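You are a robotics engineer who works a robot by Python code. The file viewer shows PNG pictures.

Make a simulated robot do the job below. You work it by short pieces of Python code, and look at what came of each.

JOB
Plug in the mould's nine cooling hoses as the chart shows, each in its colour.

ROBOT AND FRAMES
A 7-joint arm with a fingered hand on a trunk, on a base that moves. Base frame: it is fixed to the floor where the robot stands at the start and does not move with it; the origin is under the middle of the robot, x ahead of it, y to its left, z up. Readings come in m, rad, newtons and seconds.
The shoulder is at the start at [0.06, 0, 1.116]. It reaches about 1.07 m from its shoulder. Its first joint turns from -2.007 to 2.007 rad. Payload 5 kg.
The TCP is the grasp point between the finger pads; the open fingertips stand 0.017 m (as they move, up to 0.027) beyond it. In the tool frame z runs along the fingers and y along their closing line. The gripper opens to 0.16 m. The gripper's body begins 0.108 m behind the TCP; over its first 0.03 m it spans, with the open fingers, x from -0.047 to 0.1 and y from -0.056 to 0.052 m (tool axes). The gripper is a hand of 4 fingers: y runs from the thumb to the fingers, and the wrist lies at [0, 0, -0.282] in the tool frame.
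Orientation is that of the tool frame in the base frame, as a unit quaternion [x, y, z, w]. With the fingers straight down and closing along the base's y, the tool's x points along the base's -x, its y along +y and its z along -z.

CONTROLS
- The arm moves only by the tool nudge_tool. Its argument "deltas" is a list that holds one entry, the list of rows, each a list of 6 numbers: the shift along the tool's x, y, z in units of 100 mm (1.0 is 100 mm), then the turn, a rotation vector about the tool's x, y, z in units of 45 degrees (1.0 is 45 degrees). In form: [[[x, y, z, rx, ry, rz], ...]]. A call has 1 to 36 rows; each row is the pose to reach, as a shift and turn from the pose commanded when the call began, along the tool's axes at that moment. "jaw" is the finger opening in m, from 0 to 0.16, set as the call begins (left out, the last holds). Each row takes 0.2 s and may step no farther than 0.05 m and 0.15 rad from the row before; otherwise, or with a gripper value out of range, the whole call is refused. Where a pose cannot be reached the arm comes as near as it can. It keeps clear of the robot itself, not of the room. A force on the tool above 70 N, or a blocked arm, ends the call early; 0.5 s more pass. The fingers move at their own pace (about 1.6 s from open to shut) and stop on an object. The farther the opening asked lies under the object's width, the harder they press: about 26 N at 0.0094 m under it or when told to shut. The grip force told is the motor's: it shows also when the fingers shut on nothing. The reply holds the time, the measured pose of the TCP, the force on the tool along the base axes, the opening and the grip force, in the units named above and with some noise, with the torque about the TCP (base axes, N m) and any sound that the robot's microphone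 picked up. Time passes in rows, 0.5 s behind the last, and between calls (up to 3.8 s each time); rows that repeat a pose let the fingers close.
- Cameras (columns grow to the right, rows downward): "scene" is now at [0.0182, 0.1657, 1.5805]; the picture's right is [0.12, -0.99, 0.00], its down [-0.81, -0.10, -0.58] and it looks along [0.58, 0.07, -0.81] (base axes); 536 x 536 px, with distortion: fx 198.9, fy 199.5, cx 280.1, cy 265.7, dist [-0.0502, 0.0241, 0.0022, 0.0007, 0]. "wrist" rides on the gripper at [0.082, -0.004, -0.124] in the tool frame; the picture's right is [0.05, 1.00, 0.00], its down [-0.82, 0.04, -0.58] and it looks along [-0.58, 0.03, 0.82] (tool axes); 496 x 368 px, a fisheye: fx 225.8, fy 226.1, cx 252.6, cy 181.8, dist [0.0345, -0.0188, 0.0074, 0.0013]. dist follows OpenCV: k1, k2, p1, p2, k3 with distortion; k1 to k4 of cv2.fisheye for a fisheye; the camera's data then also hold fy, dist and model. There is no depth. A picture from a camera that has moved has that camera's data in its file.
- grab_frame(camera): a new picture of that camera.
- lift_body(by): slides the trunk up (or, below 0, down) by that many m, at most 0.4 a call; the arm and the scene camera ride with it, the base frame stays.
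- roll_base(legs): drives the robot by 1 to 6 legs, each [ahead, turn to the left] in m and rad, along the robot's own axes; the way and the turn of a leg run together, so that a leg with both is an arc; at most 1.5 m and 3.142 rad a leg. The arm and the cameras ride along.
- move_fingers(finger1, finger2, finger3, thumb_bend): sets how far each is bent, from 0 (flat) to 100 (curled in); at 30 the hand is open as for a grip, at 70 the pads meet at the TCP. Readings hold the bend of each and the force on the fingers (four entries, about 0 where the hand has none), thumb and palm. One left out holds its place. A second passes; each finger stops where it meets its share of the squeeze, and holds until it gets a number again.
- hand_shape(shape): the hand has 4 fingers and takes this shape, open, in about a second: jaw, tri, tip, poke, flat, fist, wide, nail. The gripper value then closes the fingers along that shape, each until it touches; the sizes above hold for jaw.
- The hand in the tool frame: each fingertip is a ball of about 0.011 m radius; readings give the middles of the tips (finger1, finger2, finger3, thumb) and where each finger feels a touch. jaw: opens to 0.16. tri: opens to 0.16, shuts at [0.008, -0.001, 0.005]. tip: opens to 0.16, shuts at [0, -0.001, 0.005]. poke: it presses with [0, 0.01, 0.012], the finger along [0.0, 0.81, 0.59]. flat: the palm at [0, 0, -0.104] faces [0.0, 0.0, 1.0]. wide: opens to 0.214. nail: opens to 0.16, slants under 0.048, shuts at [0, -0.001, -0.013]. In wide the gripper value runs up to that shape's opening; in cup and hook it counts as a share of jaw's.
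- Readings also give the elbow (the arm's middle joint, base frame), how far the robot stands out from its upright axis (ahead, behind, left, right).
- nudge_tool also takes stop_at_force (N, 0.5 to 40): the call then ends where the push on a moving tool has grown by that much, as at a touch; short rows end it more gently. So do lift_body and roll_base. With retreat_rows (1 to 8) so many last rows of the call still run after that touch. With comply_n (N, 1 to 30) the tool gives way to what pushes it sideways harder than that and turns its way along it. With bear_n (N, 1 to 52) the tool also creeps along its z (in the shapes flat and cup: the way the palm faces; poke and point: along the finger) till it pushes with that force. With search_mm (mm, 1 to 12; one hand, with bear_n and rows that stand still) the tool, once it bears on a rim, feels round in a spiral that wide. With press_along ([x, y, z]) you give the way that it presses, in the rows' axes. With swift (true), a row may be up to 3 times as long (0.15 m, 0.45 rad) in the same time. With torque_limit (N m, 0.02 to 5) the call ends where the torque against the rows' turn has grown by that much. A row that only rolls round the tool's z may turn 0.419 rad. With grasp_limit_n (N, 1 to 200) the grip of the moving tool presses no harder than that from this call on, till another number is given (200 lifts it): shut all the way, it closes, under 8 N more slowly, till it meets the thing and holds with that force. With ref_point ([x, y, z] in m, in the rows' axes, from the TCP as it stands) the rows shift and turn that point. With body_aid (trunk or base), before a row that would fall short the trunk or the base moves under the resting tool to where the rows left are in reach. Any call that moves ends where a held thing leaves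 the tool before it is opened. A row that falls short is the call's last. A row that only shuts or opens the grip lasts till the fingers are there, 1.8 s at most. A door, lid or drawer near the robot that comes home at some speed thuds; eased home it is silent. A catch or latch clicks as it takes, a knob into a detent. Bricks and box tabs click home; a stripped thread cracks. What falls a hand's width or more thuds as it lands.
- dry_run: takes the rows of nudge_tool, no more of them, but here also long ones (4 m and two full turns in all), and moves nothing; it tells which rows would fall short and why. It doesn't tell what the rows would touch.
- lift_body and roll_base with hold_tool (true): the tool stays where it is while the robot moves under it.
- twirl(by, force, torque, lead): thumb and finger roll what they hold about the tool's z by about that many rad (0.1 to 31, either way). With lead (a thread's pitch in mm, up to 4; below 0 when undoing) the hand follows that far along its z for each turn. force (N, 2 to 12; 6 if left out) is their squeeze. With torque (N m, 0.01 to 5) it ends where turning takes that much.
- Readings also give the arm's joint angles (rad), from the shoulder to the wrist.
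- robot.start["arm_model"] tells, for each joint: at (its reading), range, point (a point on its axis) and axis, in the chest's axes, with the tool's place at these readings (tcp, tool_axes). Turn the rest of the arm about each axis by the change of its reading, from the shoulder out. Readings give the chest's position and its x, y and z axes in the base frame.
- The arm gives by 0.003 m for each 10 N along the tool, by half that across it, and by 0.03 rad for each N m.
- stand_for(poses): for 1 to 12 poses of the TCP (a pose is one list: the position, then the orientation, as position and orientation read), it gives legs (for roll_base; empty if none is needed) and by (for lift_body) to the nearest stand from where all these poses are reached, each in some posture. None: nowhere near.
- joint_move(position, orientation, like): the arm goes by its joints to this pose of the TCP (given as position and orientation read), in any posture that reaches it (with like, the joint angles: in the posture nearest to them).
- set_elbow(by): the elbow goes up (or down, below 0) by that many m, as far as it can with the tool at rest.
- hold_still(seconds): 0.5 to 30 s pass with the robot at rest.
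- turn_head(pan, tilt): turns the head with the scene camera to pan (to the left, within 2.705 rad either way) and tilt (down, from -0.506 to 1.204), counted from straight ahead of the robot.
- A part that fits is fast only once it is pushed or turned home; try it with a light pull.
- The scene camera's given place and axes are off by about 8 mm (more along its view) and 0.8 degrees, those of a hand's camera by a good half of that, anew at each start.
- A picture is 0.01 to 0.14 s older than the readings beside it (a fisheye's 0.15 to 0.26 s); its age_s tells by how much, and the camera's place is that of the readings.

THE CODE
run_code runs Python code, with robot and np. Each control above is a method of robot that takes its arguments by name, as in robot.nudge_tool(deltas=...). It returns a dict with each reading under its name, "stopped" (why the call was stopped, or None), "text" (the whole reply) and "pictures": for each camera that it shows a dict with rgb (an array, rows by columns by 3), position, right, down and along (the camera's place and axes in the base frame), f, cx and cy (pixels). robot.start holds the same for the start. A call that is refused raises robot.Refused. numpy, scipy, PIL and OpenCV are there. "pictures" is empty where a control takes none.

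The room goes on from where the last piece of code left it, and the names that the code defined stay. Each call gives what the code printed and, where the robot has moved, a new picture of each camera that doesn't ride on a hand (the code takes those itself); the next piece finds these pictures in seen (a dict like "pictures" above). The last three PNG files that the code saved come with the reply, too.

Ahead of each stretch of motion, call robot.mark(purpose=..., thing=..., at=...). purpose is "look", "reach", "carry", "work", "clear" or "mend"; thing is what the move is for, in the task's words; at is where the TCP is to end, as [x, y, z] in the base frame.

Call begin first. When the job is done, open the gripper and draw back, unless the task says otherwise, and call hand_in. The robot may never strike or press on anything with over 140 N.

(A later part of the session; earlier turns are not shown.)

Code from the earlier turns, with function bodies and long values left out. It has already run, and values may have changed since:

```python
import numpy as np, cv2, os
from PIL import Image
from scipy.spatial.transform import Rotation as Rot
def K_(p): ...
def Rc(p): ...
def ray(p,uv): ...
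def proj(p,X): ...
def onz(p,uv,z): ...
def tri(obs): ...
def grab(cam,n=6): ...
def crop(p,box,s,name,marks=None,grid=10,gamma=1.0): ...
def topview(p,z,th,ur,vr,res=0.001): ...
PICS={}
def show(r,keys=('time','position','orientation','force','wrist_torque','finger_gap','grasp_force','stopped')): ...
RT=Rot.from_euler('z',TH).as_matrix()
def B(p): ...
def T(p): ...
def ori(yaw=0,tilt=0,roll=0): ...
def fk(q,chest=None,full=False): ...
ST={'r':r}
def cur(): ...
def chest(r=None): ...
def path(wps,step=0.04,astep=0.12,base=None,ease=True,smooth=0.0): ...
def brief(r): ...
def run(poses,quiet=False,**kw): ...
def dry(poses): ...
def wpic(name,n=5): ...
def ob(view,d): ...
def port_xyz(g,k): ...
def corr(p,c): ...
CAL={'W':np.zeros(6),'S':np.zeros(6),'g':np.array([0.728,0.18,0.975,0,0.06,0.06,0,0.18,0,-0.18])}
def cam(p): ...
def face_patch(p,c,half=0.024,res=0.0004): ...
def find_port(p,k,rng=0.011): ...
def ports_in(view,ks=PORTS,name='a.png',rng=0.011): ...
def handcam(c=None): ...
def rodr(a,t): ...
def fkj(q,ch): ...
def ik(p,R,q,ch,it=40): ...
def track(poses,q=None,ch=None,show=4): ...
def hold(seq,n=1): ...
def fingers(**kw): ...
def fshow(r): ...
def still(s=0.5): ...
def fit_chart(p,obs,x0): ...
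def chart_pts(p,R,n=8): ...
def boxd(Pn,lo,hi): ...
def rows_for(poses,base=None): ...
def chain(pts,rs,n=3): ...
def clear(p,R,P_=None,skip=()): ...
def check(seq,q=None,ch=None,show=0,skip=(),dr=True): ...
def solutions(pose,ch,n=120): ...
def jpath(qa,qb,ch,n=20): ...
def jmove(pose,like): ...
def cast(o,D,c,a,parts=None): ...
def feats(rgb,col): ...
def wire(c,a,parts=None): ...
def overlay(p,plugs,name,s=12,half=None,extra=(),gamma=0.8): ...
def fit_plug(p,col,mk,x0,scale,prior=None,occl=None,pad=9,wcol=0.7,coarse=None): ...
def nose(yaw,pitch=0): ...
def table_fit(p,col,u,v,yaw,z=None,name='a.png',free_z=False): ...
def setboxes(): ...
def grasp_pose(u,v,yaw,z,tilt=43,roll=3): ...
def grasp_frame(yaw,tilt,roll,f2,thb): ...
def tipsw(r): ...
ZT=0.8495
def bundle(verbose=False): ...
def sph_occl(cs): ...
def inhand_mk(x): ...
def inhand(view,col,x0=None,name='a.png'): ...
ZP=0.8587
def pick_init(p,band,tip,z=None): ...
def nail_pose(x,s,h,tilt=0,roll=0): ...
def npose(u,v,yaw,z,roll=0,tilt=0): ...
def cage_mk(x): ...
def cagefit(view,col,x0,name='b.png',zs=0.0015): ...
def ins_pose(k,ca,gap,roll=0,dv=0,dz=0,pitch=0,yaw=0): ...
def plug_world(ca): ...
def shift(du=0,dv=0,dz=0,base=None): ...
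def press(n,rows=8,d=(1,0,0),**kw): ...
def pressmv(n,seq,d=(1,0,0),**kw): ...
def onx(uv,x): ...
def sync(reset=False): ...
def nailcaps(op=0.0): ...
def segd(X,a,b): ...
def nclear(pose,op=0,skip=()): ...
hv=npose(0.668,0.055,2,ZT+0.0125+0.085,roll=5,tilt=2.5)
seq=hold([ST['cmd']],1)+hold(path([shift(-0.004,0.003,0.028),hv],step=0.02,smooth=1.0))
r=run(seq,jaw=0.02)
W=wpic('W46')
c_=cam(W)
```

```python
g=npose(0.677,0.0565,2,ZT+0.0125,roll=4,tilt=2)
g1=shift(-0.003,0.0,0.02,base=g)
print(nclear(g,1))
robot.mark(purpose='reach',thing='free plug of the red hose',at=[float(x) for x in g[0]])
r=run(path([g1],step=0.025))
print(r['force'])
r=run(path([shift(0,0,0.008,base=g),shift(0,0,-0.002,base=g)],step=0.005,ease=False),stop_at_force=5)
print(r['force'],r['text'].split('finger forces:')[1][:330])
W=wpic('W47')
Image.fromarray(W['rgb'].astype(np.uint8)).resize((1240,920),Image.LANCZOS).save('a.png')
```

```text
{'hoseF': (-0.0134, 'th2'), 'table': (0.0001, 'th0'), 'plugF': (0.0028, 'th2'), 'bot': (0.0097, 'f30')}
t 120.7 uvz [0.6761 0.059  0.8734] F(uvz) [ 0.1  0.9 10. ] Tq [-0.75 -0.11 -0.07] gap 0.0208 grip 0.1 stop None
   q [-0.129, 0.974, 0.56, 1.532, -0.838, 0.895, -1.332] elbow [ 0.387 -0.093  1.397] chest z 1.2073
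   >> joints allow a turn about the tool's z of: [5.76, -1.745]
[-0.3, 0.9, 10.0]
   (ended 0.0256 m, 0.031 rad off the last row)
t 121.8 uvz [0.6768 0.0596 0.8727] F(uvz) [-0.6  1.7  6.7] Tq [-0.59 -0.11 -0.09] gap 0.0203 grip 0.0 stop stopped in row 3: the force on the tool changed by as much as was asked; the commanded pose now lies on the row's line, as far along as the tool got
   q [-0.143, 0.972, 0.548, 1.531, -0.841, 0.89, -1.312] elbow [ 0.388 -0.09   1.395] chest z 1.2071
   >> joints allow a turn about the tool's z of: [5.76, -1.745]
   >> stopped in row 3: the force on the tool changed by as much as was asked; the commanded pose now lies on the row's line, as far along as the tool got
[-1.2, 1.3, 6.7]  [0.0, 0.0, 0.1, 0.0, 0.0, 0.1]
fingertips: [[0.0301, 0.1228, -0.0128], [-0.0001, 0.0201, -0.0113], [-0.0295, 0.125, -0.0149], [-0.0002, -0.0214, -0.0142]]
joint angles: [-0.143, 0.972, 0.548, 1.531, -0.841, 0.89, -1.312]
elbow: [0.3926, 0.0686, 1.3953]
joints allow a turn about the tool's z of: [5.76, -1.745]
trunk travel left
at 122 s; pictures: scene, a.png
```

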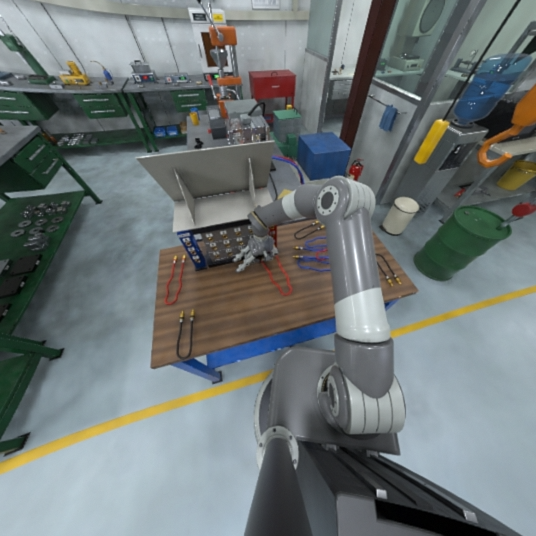

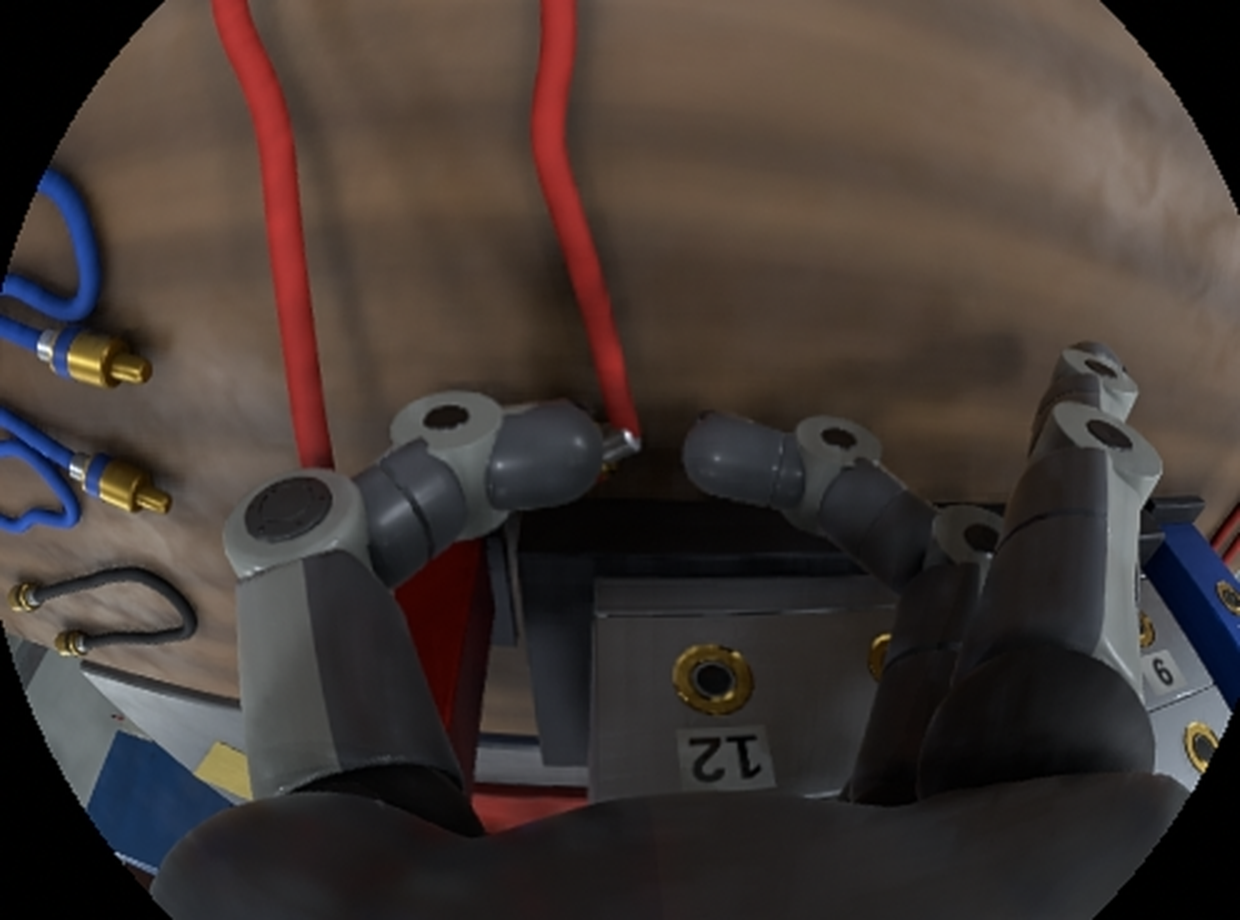

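```python
print(T(ST['cmd'][0]))
ST['cmd']=(ST['cmd'][0]+np.array([0,0,-0.003]),ST['cmd'][1]@Rot.from_rotvec(ST['cmd'][1].T@(RT@np.array([0.018,0.003,0.003]))).as_matrix())
g=npose(0.671,0.0555,-1,ZT+0.0125,roll=4,tilt=4)
print(nclear(g,1),nclear(g,0))
robot.mark(purpose='mend',thing='free plug of the red hose',at=[float(x) for x in g[0]])
r=run([shift(-0.003,0,0.005),shift(-0.002,0,0.027,base=g)])
print(r['force'],sync(True))
r=run(path([shift(-0.002,0,0.008,base=g),shift(0,0,-0.002,base=g)],step=0.005,ease=False),stop_at_force=5)
print(r['force'],r['text'].split('finger forces:')[1][:230])
W=wpic('W48')
Image.fromarray(W['rgb'].astype(np.uint8)).resize((1240,920),Image.LANCZOS).save('a.png')
```

```text
[0.6768 0.0596 0.8727]
{'hoseF': (-0.0143, 'th2'), 'table': (0.0001, 'th0'), 'bot': (0.0093, 'f30'), 'plugF': (0.0137, 'th2')} {'hoseF': (-0.0101, 'th2'), 'table': (-0.005, 'f10'), 'bot': (0.0084, 'f30'), 'plugF': (0.0142, 'th2')}
t 122.8 uvz [0.6696 0.058  0.8763] F(uvz) [0.6 1.9 1.9] Tq [-0.12 -0.01  0.06] gap 0.0196 grip 0.2 stop None
   q [-0.101, 0.942, 0.567, 1.593, -0.81, 0.822, -1.267] elbow [ 0.38  -0.1    1.409] chest z 1.2071
   >> joints allow a turn about the tool's z of: [5.76, -1.92]
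[-0.2, 2.0, 1.9] [-0.0004  0.0002  0.0001]
   (ended 0.0185 m, 0.011 rad off the last row)
t 124.1 uvz [0.6697 0.0571 0.8655] F(uvz) [-1.8  1.5  2.9] Tq [-0.25 -0.09 -0.11] gap 0.0204 grip 0.2 stop stopped in row 4: the force on the tool changed by as much as was asked; the commanded pose now lies on the row's line, as far along as the tool got
   q [-0.126, 0.949, 0.541, 1.593, -0.824, 0.805, -1.229] elbow [ 0.381 -0.095  1.405] chest z 1.2071
   >> joints allow a turn about the tool's z of: [5.76, -1.92]
   >> stopped in row 4: the force on the tool changed by as much as was asked; the commanded pose now lies on the row's line, as far along as the tool got
[-2.2, 0.7, 2.9]  [0.1, 0.0, 0.0, 0.0, 0.0, 0.0]
fingertips: [[0.0301, 0.1228, -0.0128], [-0.0001, 0.0201, -0.0113], [-0.0295, 0.125, -0.0149], [0.0006, -0.0226, -0.0126]]
joint angles: [-0.126, 0.949, 0.541, 1.593, -0.824, 0.805, -1.229]
elbow: [
at 124 s; pictures: scene, a.png
```

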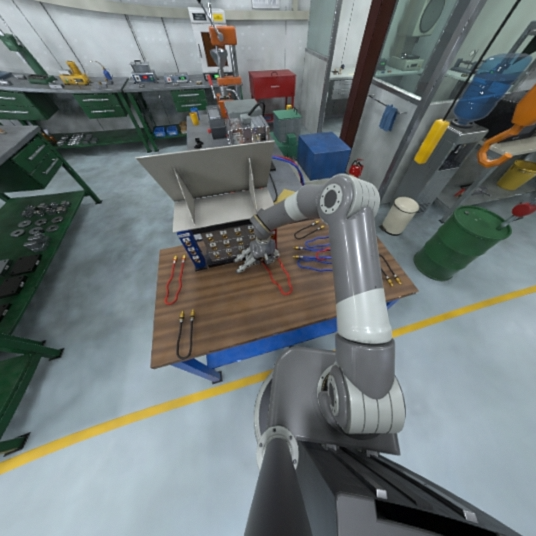

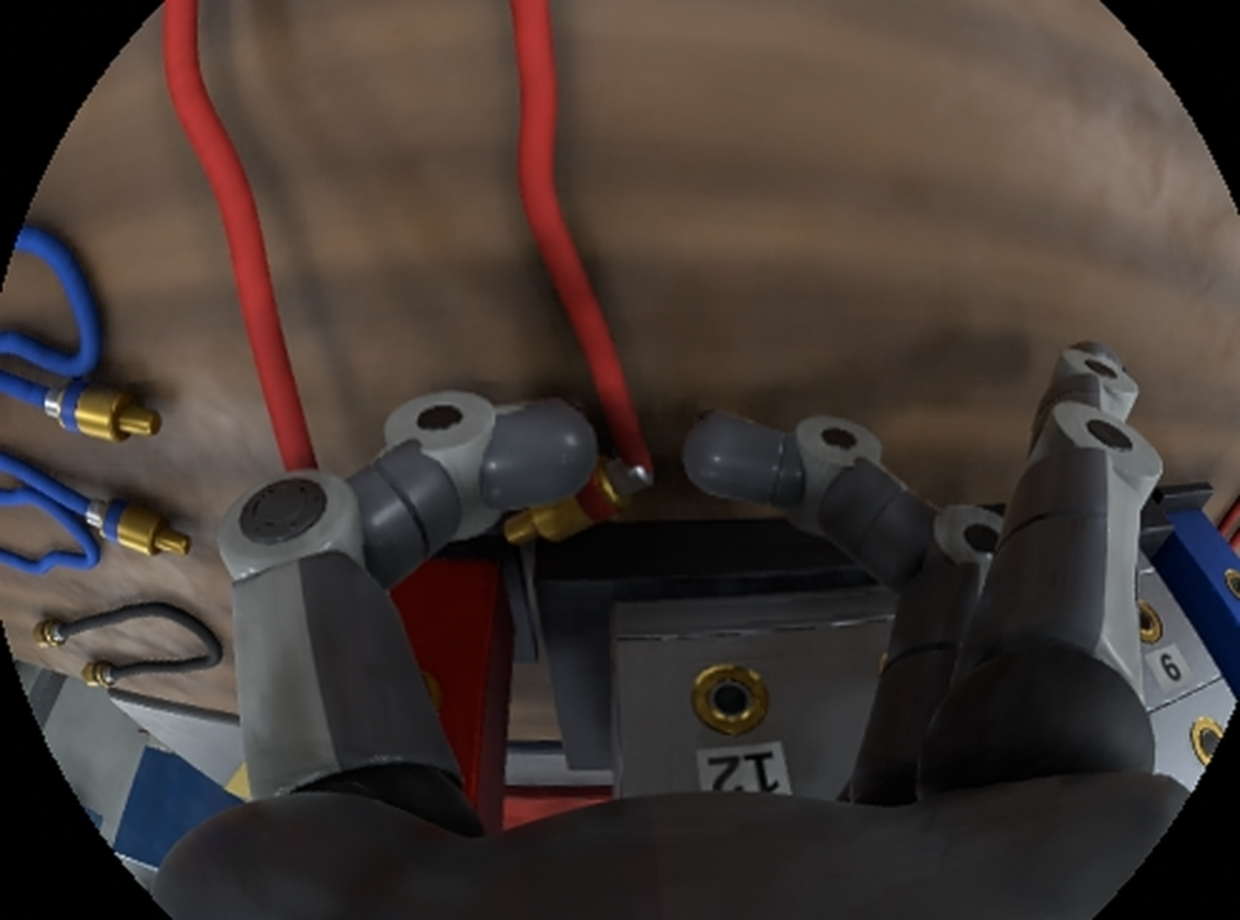

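```python
ST['cmd']=shift(0.001,-0.0005,-0.0012)
g=npose(0.660,0.0535,-1,ZT+0.0125,roll=3,tilt=3)
print(nclear(g,1),nclear(g,0))
robot.mark(purpose='mend',thing='free plug of the red hose',at=[float(x) for x in g[0]])
r=run(path([shift(0,0,0.014,base=g),shift(0,0,-0.002,base=g)],step=0.005,ease=False),stop_at_force=6)
print(r['force'],r['text'].split('finger forces:')[1][:230])
W=wpic('W49')
Image.fromarray(W['rgb'].astype(np.uint8)).resize((1240,920),Image.LANCZOS).save('a.png')
```

```text
{'hoseF': (-0.0154, 'th2'), 'table': (0.0005, 'th0'), 'bot': (0.02, 'f30'), 'plugF': (0.0234, 'th2')} {'hoseF': (-0.0112, 'th2'), 'table': (-0.0064, 'f10'), 'bot': (0.0196, 'f30'), 'plugF': (0.0237, 'th2')}
t 125.8 uvz [0.6612 0.0558 0.8525] F(uvz) [0.  1.6 5.5] Tq [-0.48  0.01  0.08] gap 0.0204 grip 0.0 stop None
   q [-0.134, 0.963, 0.525, 1.611, -0.831, 0.778, -1.213] elbow [ 0.385 -0.095  1.398] chest z 1.2061
   >> joints allow a turn about the tool's z of: [5.76, -1.92]
[-0.6, 1.5, 5.5]  [0.0, 0.0, 0.0, 0.1, 0.0, 0.0]
fingertips: [[0.0301, 0.1228, -0.0128], [-0.0001, 0.0201, -0.0113], [-0.0295, 0.125, -0.0149], [-0.0006, -0.0232, -0.0136]]
joint angles: [-0.134, 0.963, 0.525, 1.611, -0.831, 0.778, -1.213]
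elbow:
at 126 s; pictures: scene, a.png
```

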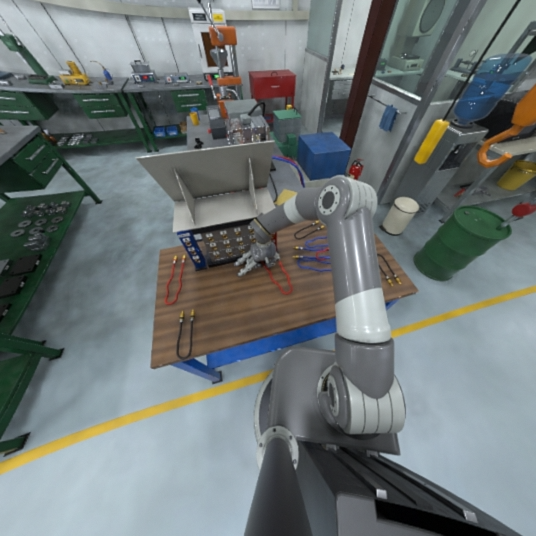

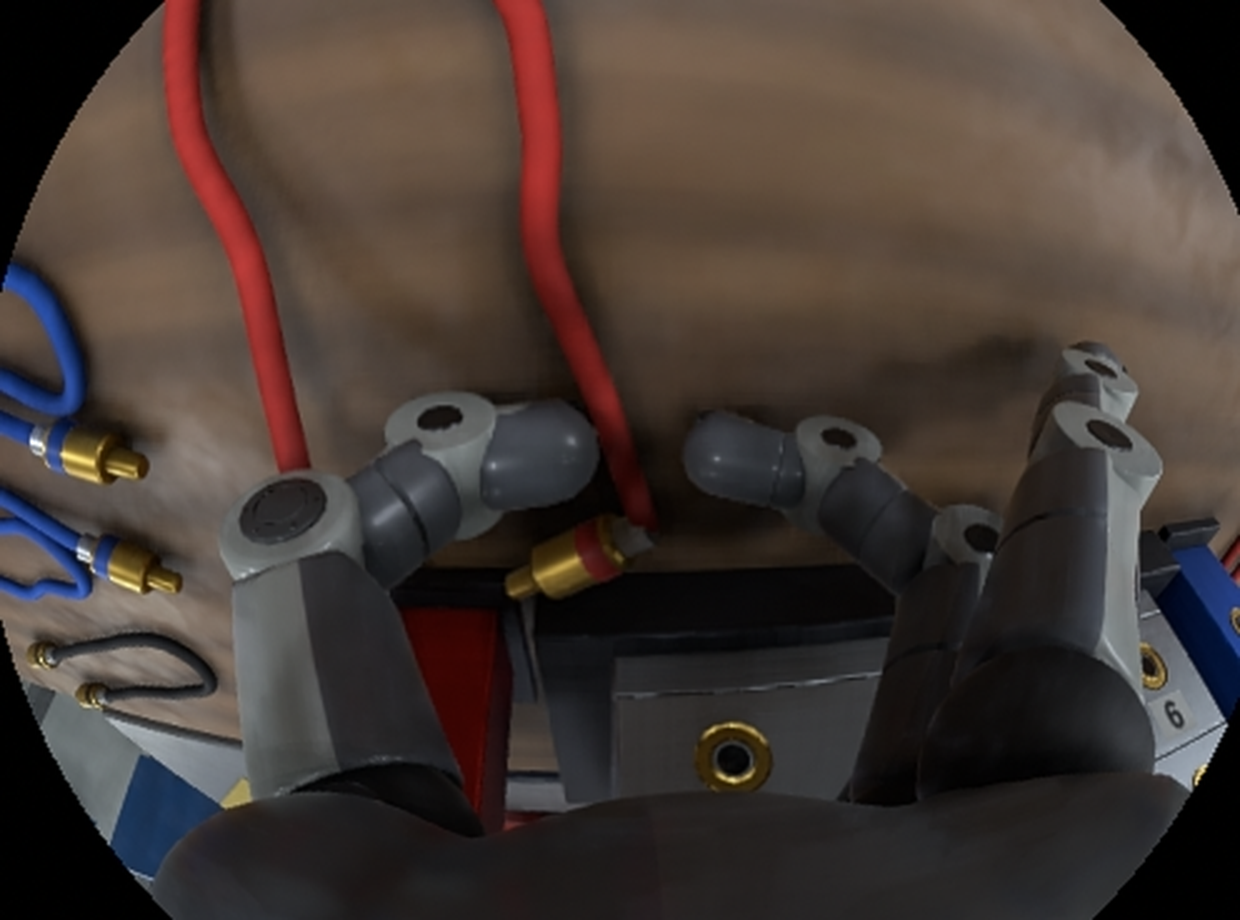

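```python
r=run(hold([ST['cmd']],2),jaw=0.0,bear_n=7.5,grasp_limit_n=10)
print(r['force'],r['text'].split('finger forces:')[1][:330])
W=wpic('W50',3)
Image.fromarray(W['rgb'].astype(np.uint8)).resize((1240,920),Image.LANCZOS).save('a.png')
```

```text
(ended 0.0050 m, 0.008 rad off the last row)
t 127.7 uvz [0.661  0.0554 0.8521] F(uvz) [-0.6  0.3  7.6] Tq [-0.26 -0.01  0.  ] gap 0.0 grip 9.5 stop None
   q [-0.133, 0.963, 0.525, 1.613, -0.831, 0.775, -1.213] elbow [ 0.385 -0.091  1.4  ] chest z 1.2061
   >> touch: [[0.0314, 0.1098, 0.0065], -, -, -]
   >> joints allow a turn about the tool's z of: [5.76, -1.92]
[-1.3, 0.4, 7.6]  [1.4, 0.1, 0.0, 0.0, 0.0, 0.0]
fingertips: [[0.0306, 0.1099, -0.0027], [0.0009, 0.0077, -0.0107], [-0.0296, 0.112, -0.0042], [0.0003, -0.0153, -0.0135]]
touch: [[0.0314, 0.1098, 0.0065], -, -, -]
joint angles: [-0.133, 0.963, 0.525, 1.613, -0.831, 0.775, -1.213]
elbow: [0.3902, 0.0664, 1.4001]
joints allow a turn about the tool
at 128 s; pictures: scene, a.png
```

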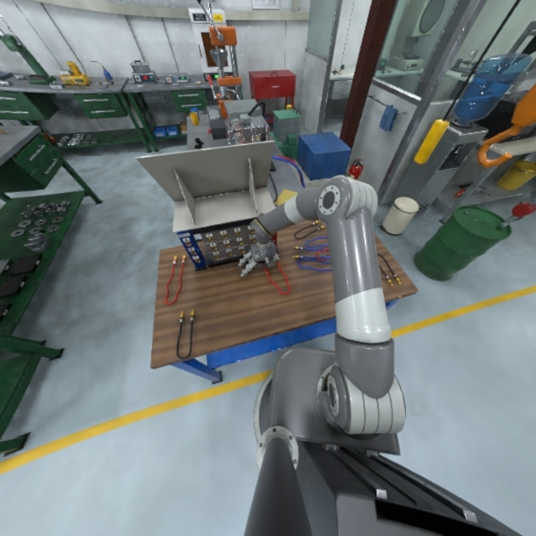

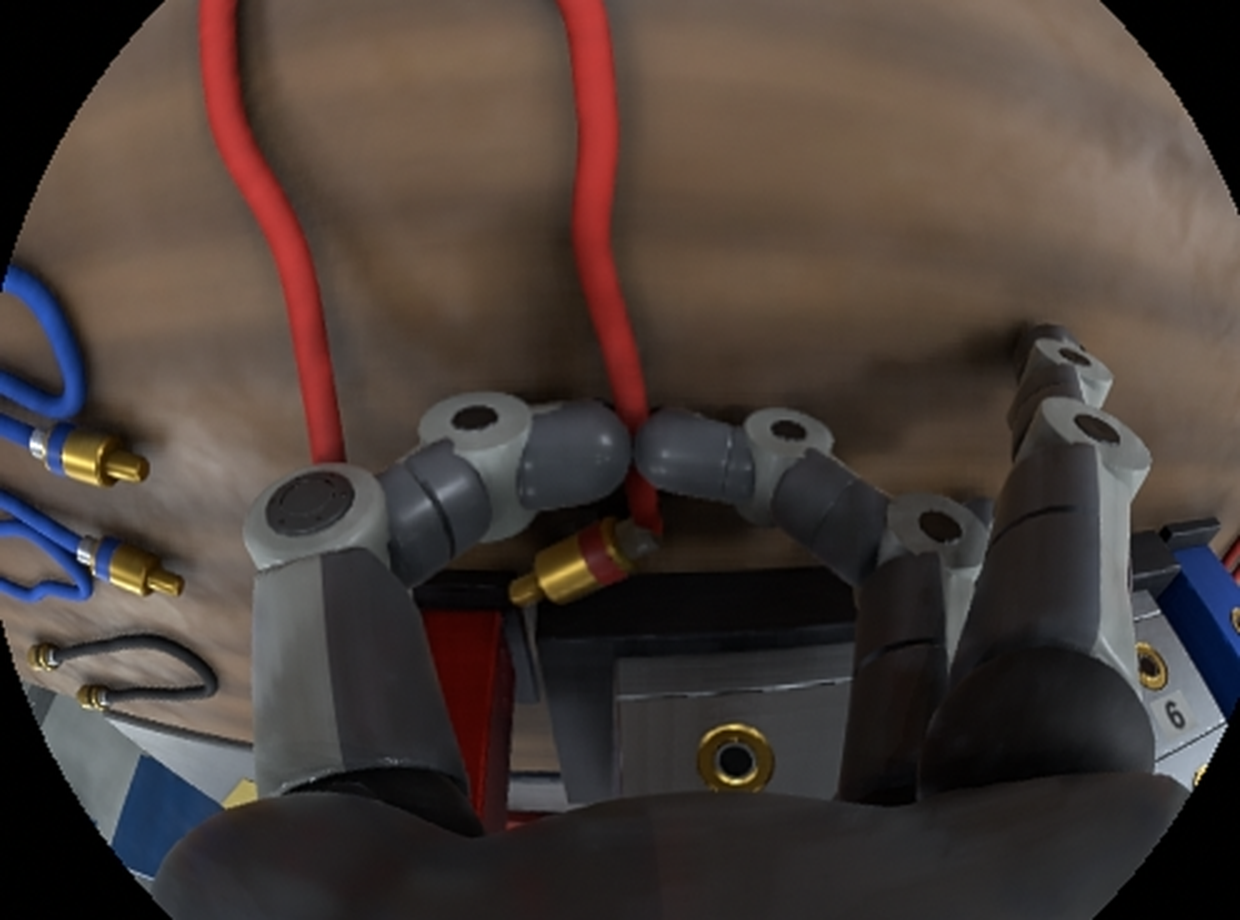

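```python
ST['cmd']=shift(0,0,-0.003)
pre=(B([0.628,0.0853,0.903]),ori(0,5,3))
robot.mark(purpose='carry',thing='red hose plug to port 12',at=[float(x) for x in pre[0]])
seq=hold(path([shift(-0.008,0.004,0.012),(B([0.630,0.075,0.880]),ori(0,4,3)),pre],step=0.012,smooth=1.0))
r=run(seq)
print(sync(True))
print(r['force'],r['text'].split('finger forces:')[1][:330])
W=wpic('W51',3)
Image.fromarray(W['rgb'].astype(np.uint8)).resize((1240,920),Image.LANCZOS).save('a.png')
```

```text
t 130.0 uvz [0.6268 0.0845 0.9038] F(uvz) [ 1.2 -0.2 -1.6] Tq [-0.01  0.03  0.03] gap 0.0 grip 9.9 stop None
   q [-0.133, 0.812, 0.569, 1.763, -0.801, 0.754, -1.147] elbow [ 0.353 -0.085  1.45 ] chest z 1.2061
   >> joints allow a turn about the tool's z of: [5.76, -2.094]
[-0.0012 -0.0008  0.0008]
[1.2, 0.3, -1.6]  [0.0, 0.1, 0.1, 0.1, 0.0, 0.1]
fingertips: [[0.0296, 0.0956, 0.0037], [0.0009, 0.0077, -0.0107], [-0.0299, 0.0949, 0.004], [0.0003, -0.0153, -0.0135]]
joint angles: [-0.133, 0.812, 0.569, 1.763, -0.801, 0.754, -1.147]
elbow: [0.3579, 0.06, 1.45]
joints allow a turn about the tool's z of: [5.76, -2.094]
trunk travel left (down,
at 131 s; pictures: scene, a.png
```

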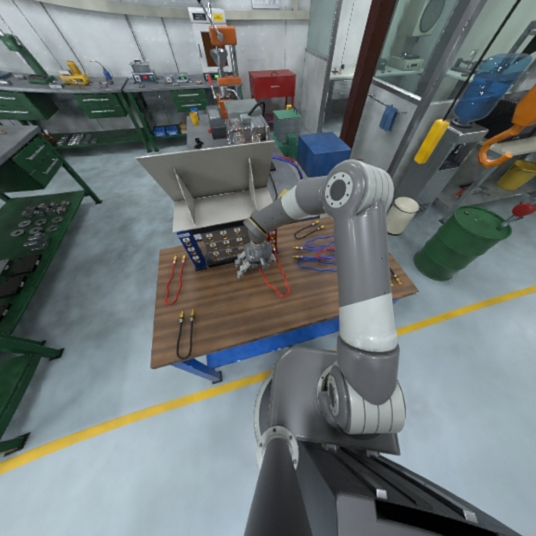

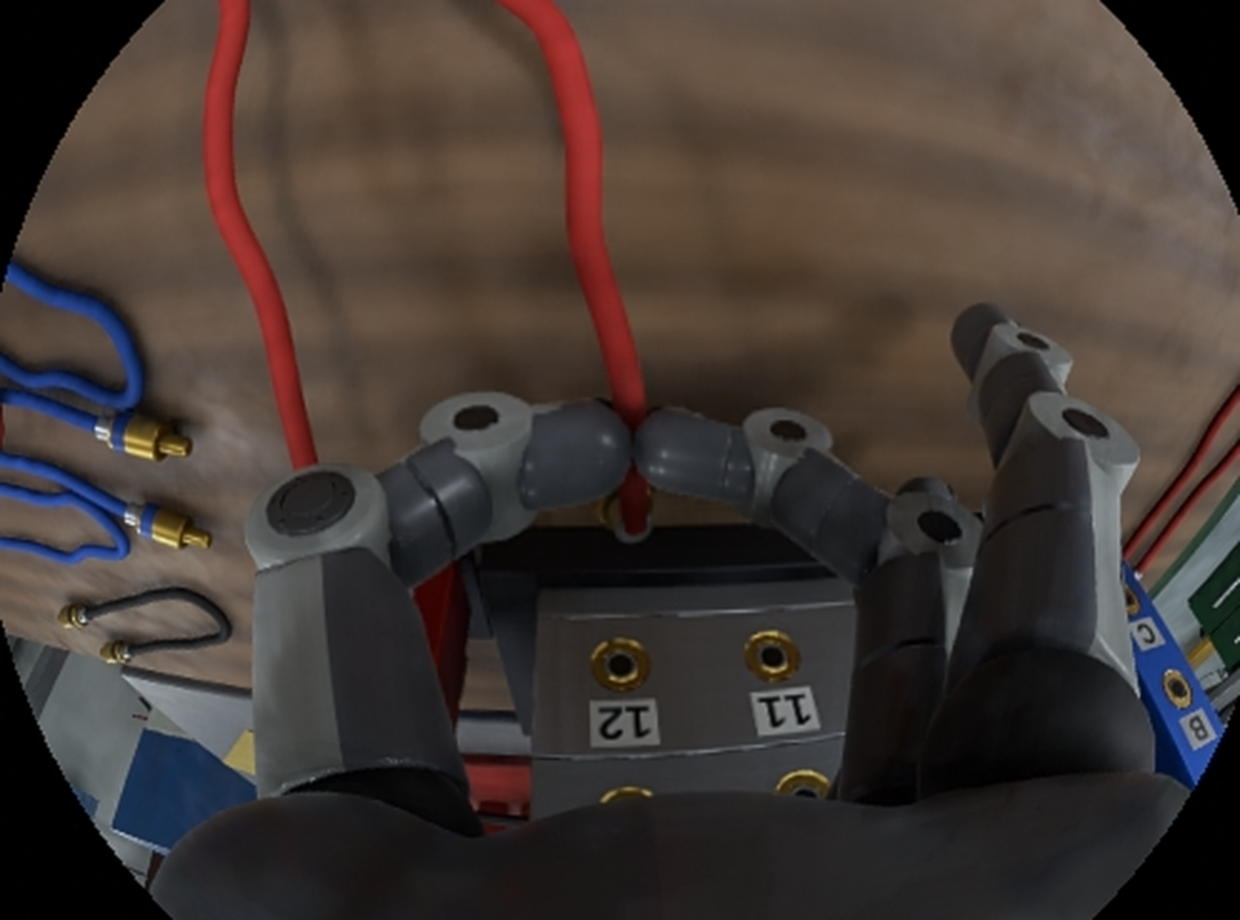

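```python
def redmask(p):
    im=p['rgb'].astype(float); return (im[...,0]>70)&(im[...,0]>2.2*im[...,1])&(im[...,0]>2.2*im[...,2])
def rowc(p,y,x0,x1):
    m=redmask(p)[y,x0:x1]; xs=np.nonzero(m)[0]
    return (xs.mean()+x0,len(xs)) if len(xs) else (None,0)
def curve(nm,x0,x1,ys):
    p=PICS[nm]; out=[]
    for y in ys:
        x,n=rowc(p,y,x0,x1)
        if x is not None: out.append((x,y))
    return np.array(out)
A=curve('W46',110,180,range(2,160,3)); Bc=curve('W51',70,135,range(2,183,1))
ca,cb=cam(PICS['W46']),cam(PICS['W51'])
sc=cam(grab('scene'))
for nmB,Bc in(('W45',curve('W45',225,280,range(2,160,1))),):
    cb=cam(PICS[nmB])
    for a in A[::4]:
        best=min(((np.abs(np.concatenate(tri([(ca,a),(cb,b)])[1])).max(),i) for i,b in enumerate(Bc)))
        X=tri([(ca,a),(cb,Bc[best[1]])])[0]
        print(a,Bc[best[1]],round(best[0],2),T(X))
crop(PICS['W51'],(215,150,295,230),12,'a.png',gamma=0.6)
crop(PICS['W35'],(150,0,400,250),4,'b.png',gamma=0.8)
```

```text
[131.   2.] [249.5   2. ] 30.7 [ 0.5764 -0.0174  0.921 ]
[132.5  14. ] [249.5   2. ] 20.9 [ 0.5793 -0.0188  0.9117]
[137.5  26. ] [249.5   2. ] 10.8 [ 0.5827 -0.0194  0.9005]
[142.5  38. ] [249.5   2. ] 1.7 [ 0.5868 -0.019   0.8938]
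[146.5  50. ] [253.  16.] 0.2 [ 0.5949 -0.0167  0.8937]
[148.  62.] [254.5  32. ] 0.1 [ 0.6034 -0.0155  0.8954]
[149.  74.] [255.  48.] 0.0 [ 0.6118 -0.0148  0.8971]
[150.  86.] [255.5  64. ] 0.1 [ 0.6201 -0.0142  0.8991]
[151.  98.] [255.5  80. ] 0.2 [ 0.6285 -0.0137  0.9007]
[152.5 110. ] [255.5  97. ] 0.2 [ 0.6374 -0.0132  0.9019]
[153.5 122. ] [255. 113.] 0.2 [ 0.6462 -0.0131  0.9036]
[155.5 134. ] [254.5 128. ] 0.2 [ 0.6557 -0.0128  0.9036]
[156.5 146. ] [254.5 144. ] 0.0 [ 0.6645 -0.0124  0.9067]
[159. 158.] [254. 159.] 0.0 [ 0.6752 -0.012   0.9066]
at 137 s; pictures: a.png, b.png
```

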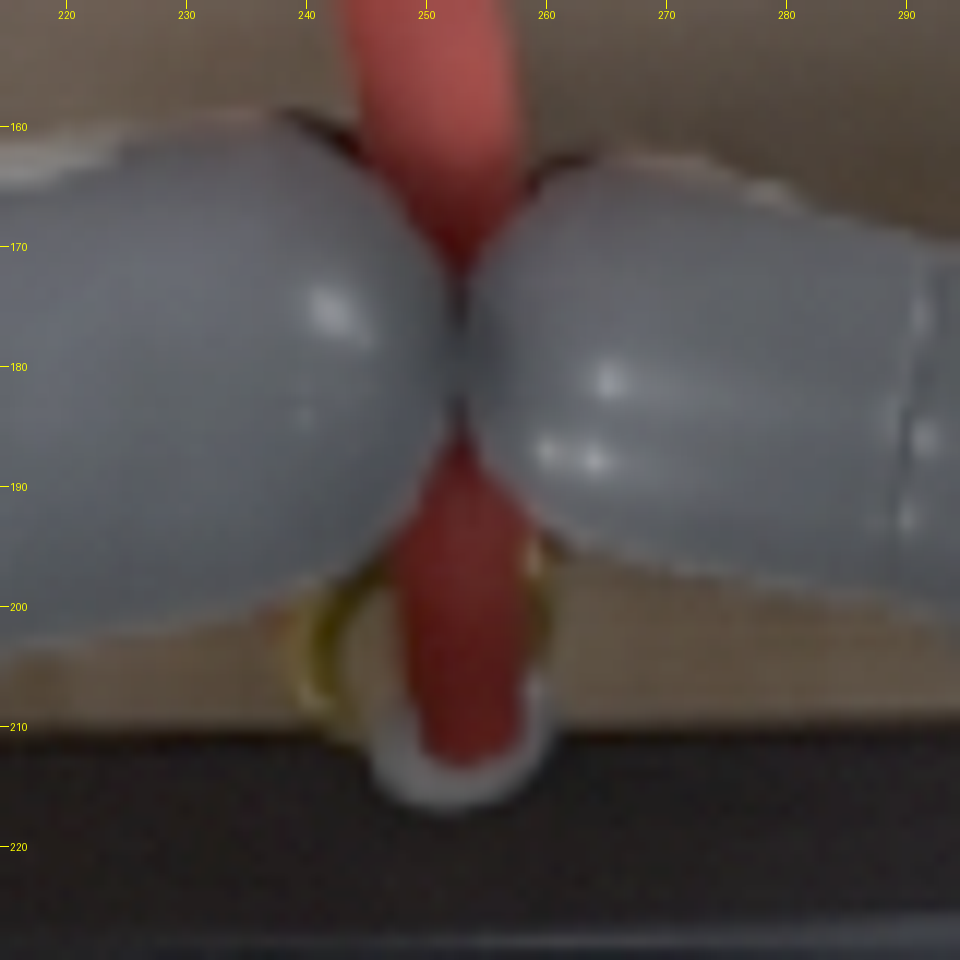

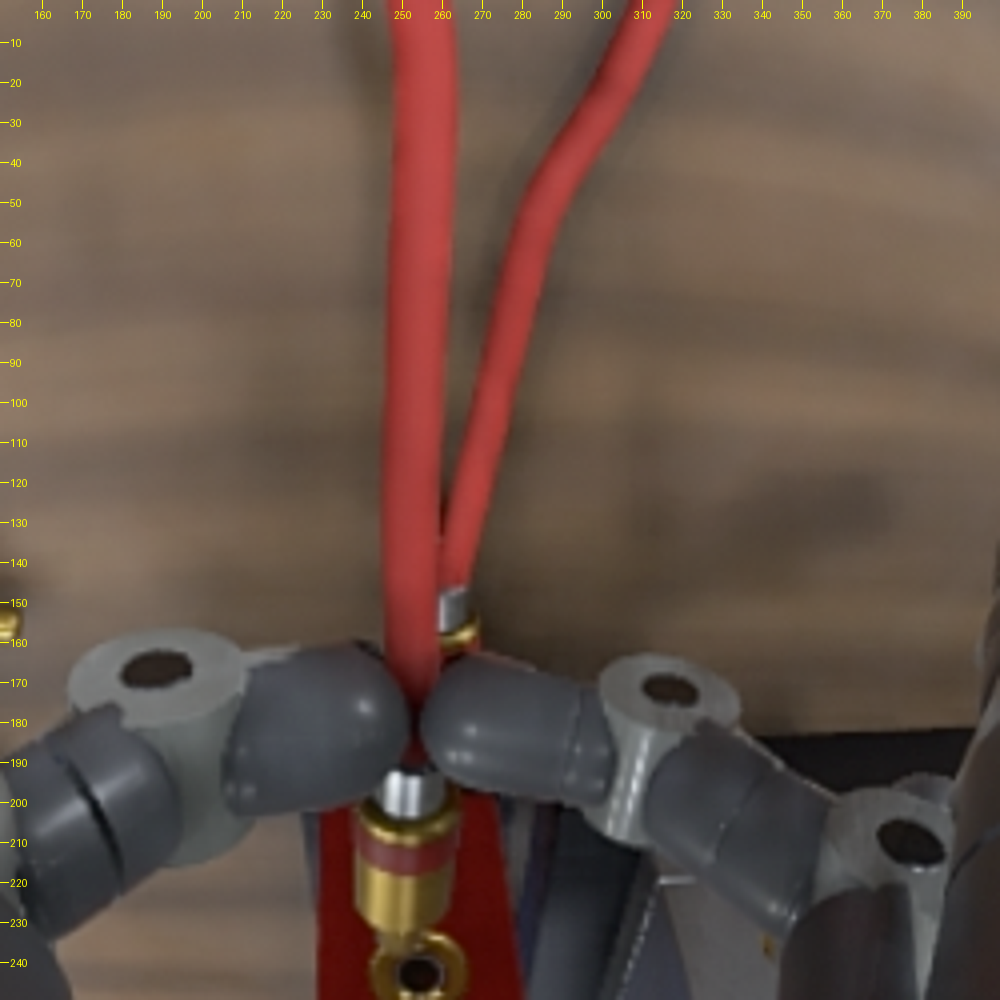

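```python
yw=10; d_=np.array([np.cos(np.radians(yw)),np.sin(np.radians(yw)),0])
top=np.array([0.672,0.128,0.908])
wps=[(B(top),ori(yw,5,4))]
for a in (0,25,50,75,90):
    q_=top-d_*0.051*np.sin(np.radians(a))-d_*0.002; q_[2]=0.8535+0.0465*np.cos(np.radians(a))
    wps.append((B(q_),ori(yw,5-4*a/90,4)))
seq=path(wps[:1],step=0.016)+path(wps[1:],step=0.012,base=wps[0])
print(min((list(nclear(s_,0).items())[0] for s_ in seq),key=lambda kv:kv[1][0]), nclear(wps[0],0), nclear(wps[-1],0))
robot.mark(purpose='mend',thing='red hose plug that droops in the grip',at=[float(x) for x in seq[-1][0]])
r=run(hold(seq))
print(sync())
W=wpic('W52',2)
Image.fromarray(W['rgb'].astype(np.uint8)).resize((1240,920),Image.LANCZOS).save('a.png')
```

```text
('table', (0.0009, 'f10')) {'top': (0.0151, 'body0'), 'mould': (0.0177, 'body0'), 'foot': (0.0222, 'wrist0'), 'chart': (0.0332, 'wrist0')} {'table': (0.0009, 'f10'), 'hoseF': (0.0483, 'th2'), 'foot': (0.0605, 'wrist0'), 'mould': (0.0613, 'body0')}
t 140.8 uvz [0.6201 0.1195 0.8559] F(uvz) [ 1.6 -1.4  4.4] Tq [0.46 0.15 0.  ] gap 0.0 grip 9.7 stop None
   q [-0.183, 0.949, 0.581, 1.676, -0.836, 0.796, -1.306] elbow [ 0.386 -0.073  1.408] chest z 1.2061
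   >> touch: [[0.0308, 0.0949, 0.0129], -, [-0.0308, 0.0947, 0.0144], -]
   >> joints allow a turn about the tool's z of: [5.76, -1.92]
[0.0003 0.0007 0.0024]
at 141 s; pictures: scene, a.png
```

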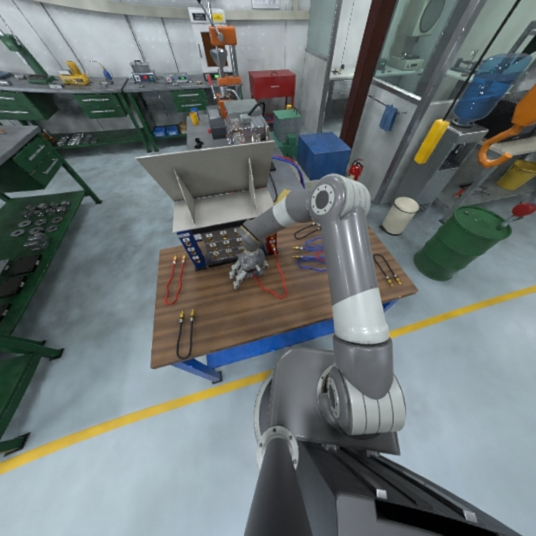

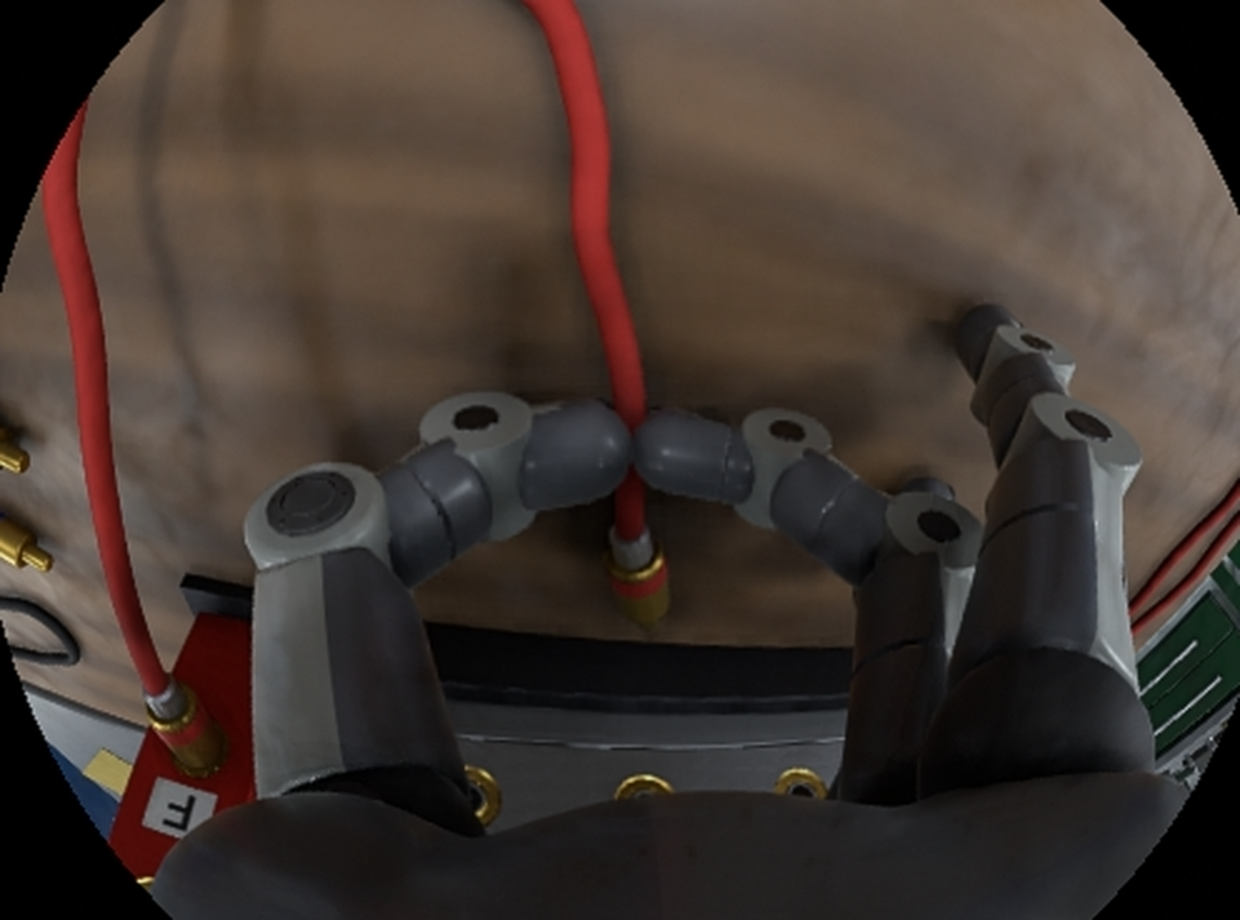

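```python
c_=cam(W)
fe=T(onz(c_,np.array([629,537])/2.5,ZT+0.008)); bd=T(onz(c_,np.array([638,578])/2.5,ZP))
print(fe,bd)
ST['cmd']=shift(0,0,-0.0012)
yw=12; d_=np.array([np.cos(np.radians(yw)),np.sin(np.radians(yw)),0])
tgt=fe+d_*0.007
g=npose(tgt[0],tgt[1],yw,ZT+0.0135,roll=3,tilt=0.5)
print(T(g[0]),nclear(g,1))
robot.mark(purpose='reach',thing='ferrule of the red hose plug',at=[float(x) for x in g[0]])
st=(ST['cmd'][0].copy(),g[1]); st[0][2]=g[0][2]+0.0005
r=run([st]+path([g],step=0.014,base=st,ease=False),jaw=0.012)
Wa=wpic('W53',1)
r=run(hold([ST['cmd']],1),jaw=0.0,bear_n=3,grasp_limit_n=20)
print(r['force'],r['text'].split('finger forces:')[1][:330])
W=wpic('W54',3)
crop(Wa,(190,130,320,270),7,'a.png',gamma=0.7); crop(W,(190,130,320,270),7,'b.png',gamma=0.7)
```

```text
[0.6582 0.1247 0.8575] [0.6749 0.1313 0.8587]
[0.6647 0.1282 0.8501] {'table': (0.0015, 'th0'), 'foot': (0.0137, 'wrist0'), 'mould': (0.0144, 'body0'), 'top': (0.0148, 'wrist0')}
t 142.3 uvz [0.6658 0.1268 0.8496] F(uvz) [0.1 0.8 0.2] Tq [0.02 0.01 0.01] gap 0.0122 grip 0.1 stop None
   q [-0.253, 1.035, 0.56, 1.478, -0.862, 0.927, -1.41] elbow [ 0.405 -0.055  1.376] chest z 1.2061
   >> joints allow a turn about the tool's z of: [5.76, -1.745]
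   (ended 0.0025 m, 0.015 rad off the last row)
t 144.6 uvz [0.665  0.1306 0.8495] F(uvz) [-0.6  2.   5. ] Tq [0.62 0.18 0.05] gap 0.0036 grip 19.6 stop None
   q [-0.239, 1.038, 0.571, 1.482, -0.853, 0.918, -1.419] elbow [ 0.405 -0.06   1.376] chest z 1.2061
   >> touch: [[0.0301, 0.1081, 0.0071], [-0.0042, 0.0065, -0.0108], [-0.0308, 0.1073, 0.0064], [-0.0047, -0.0034, -0.0101]]
   >> joints allow a turn about the tool's z of: [5.76, -1.745]
[-0.6, 1.7, 5.0]  [3.2, 7.7, 2.7, 0.0, 6.2, 0.0]
fingertips: [[0.03, 0.108, -0.0021], [-0.0004, 0.0127, -0.0121], [-0.029, 0.1066, -0.0008], [0.0001, -0.0117, -0.0144]]
touch: [[0.0301, 0.1081, 0.0071], [-0.0042, 0.0065, -0.0108], [-0.0308, 0.1073, 0.0064], [-0.0047, -0.0034, -0.0101]]
joint angles: [-0.239, 1.038, 0.571, 1.482, -0.853, 0.918, -
at 145 s; pictures: scene, a.png, b.png
```

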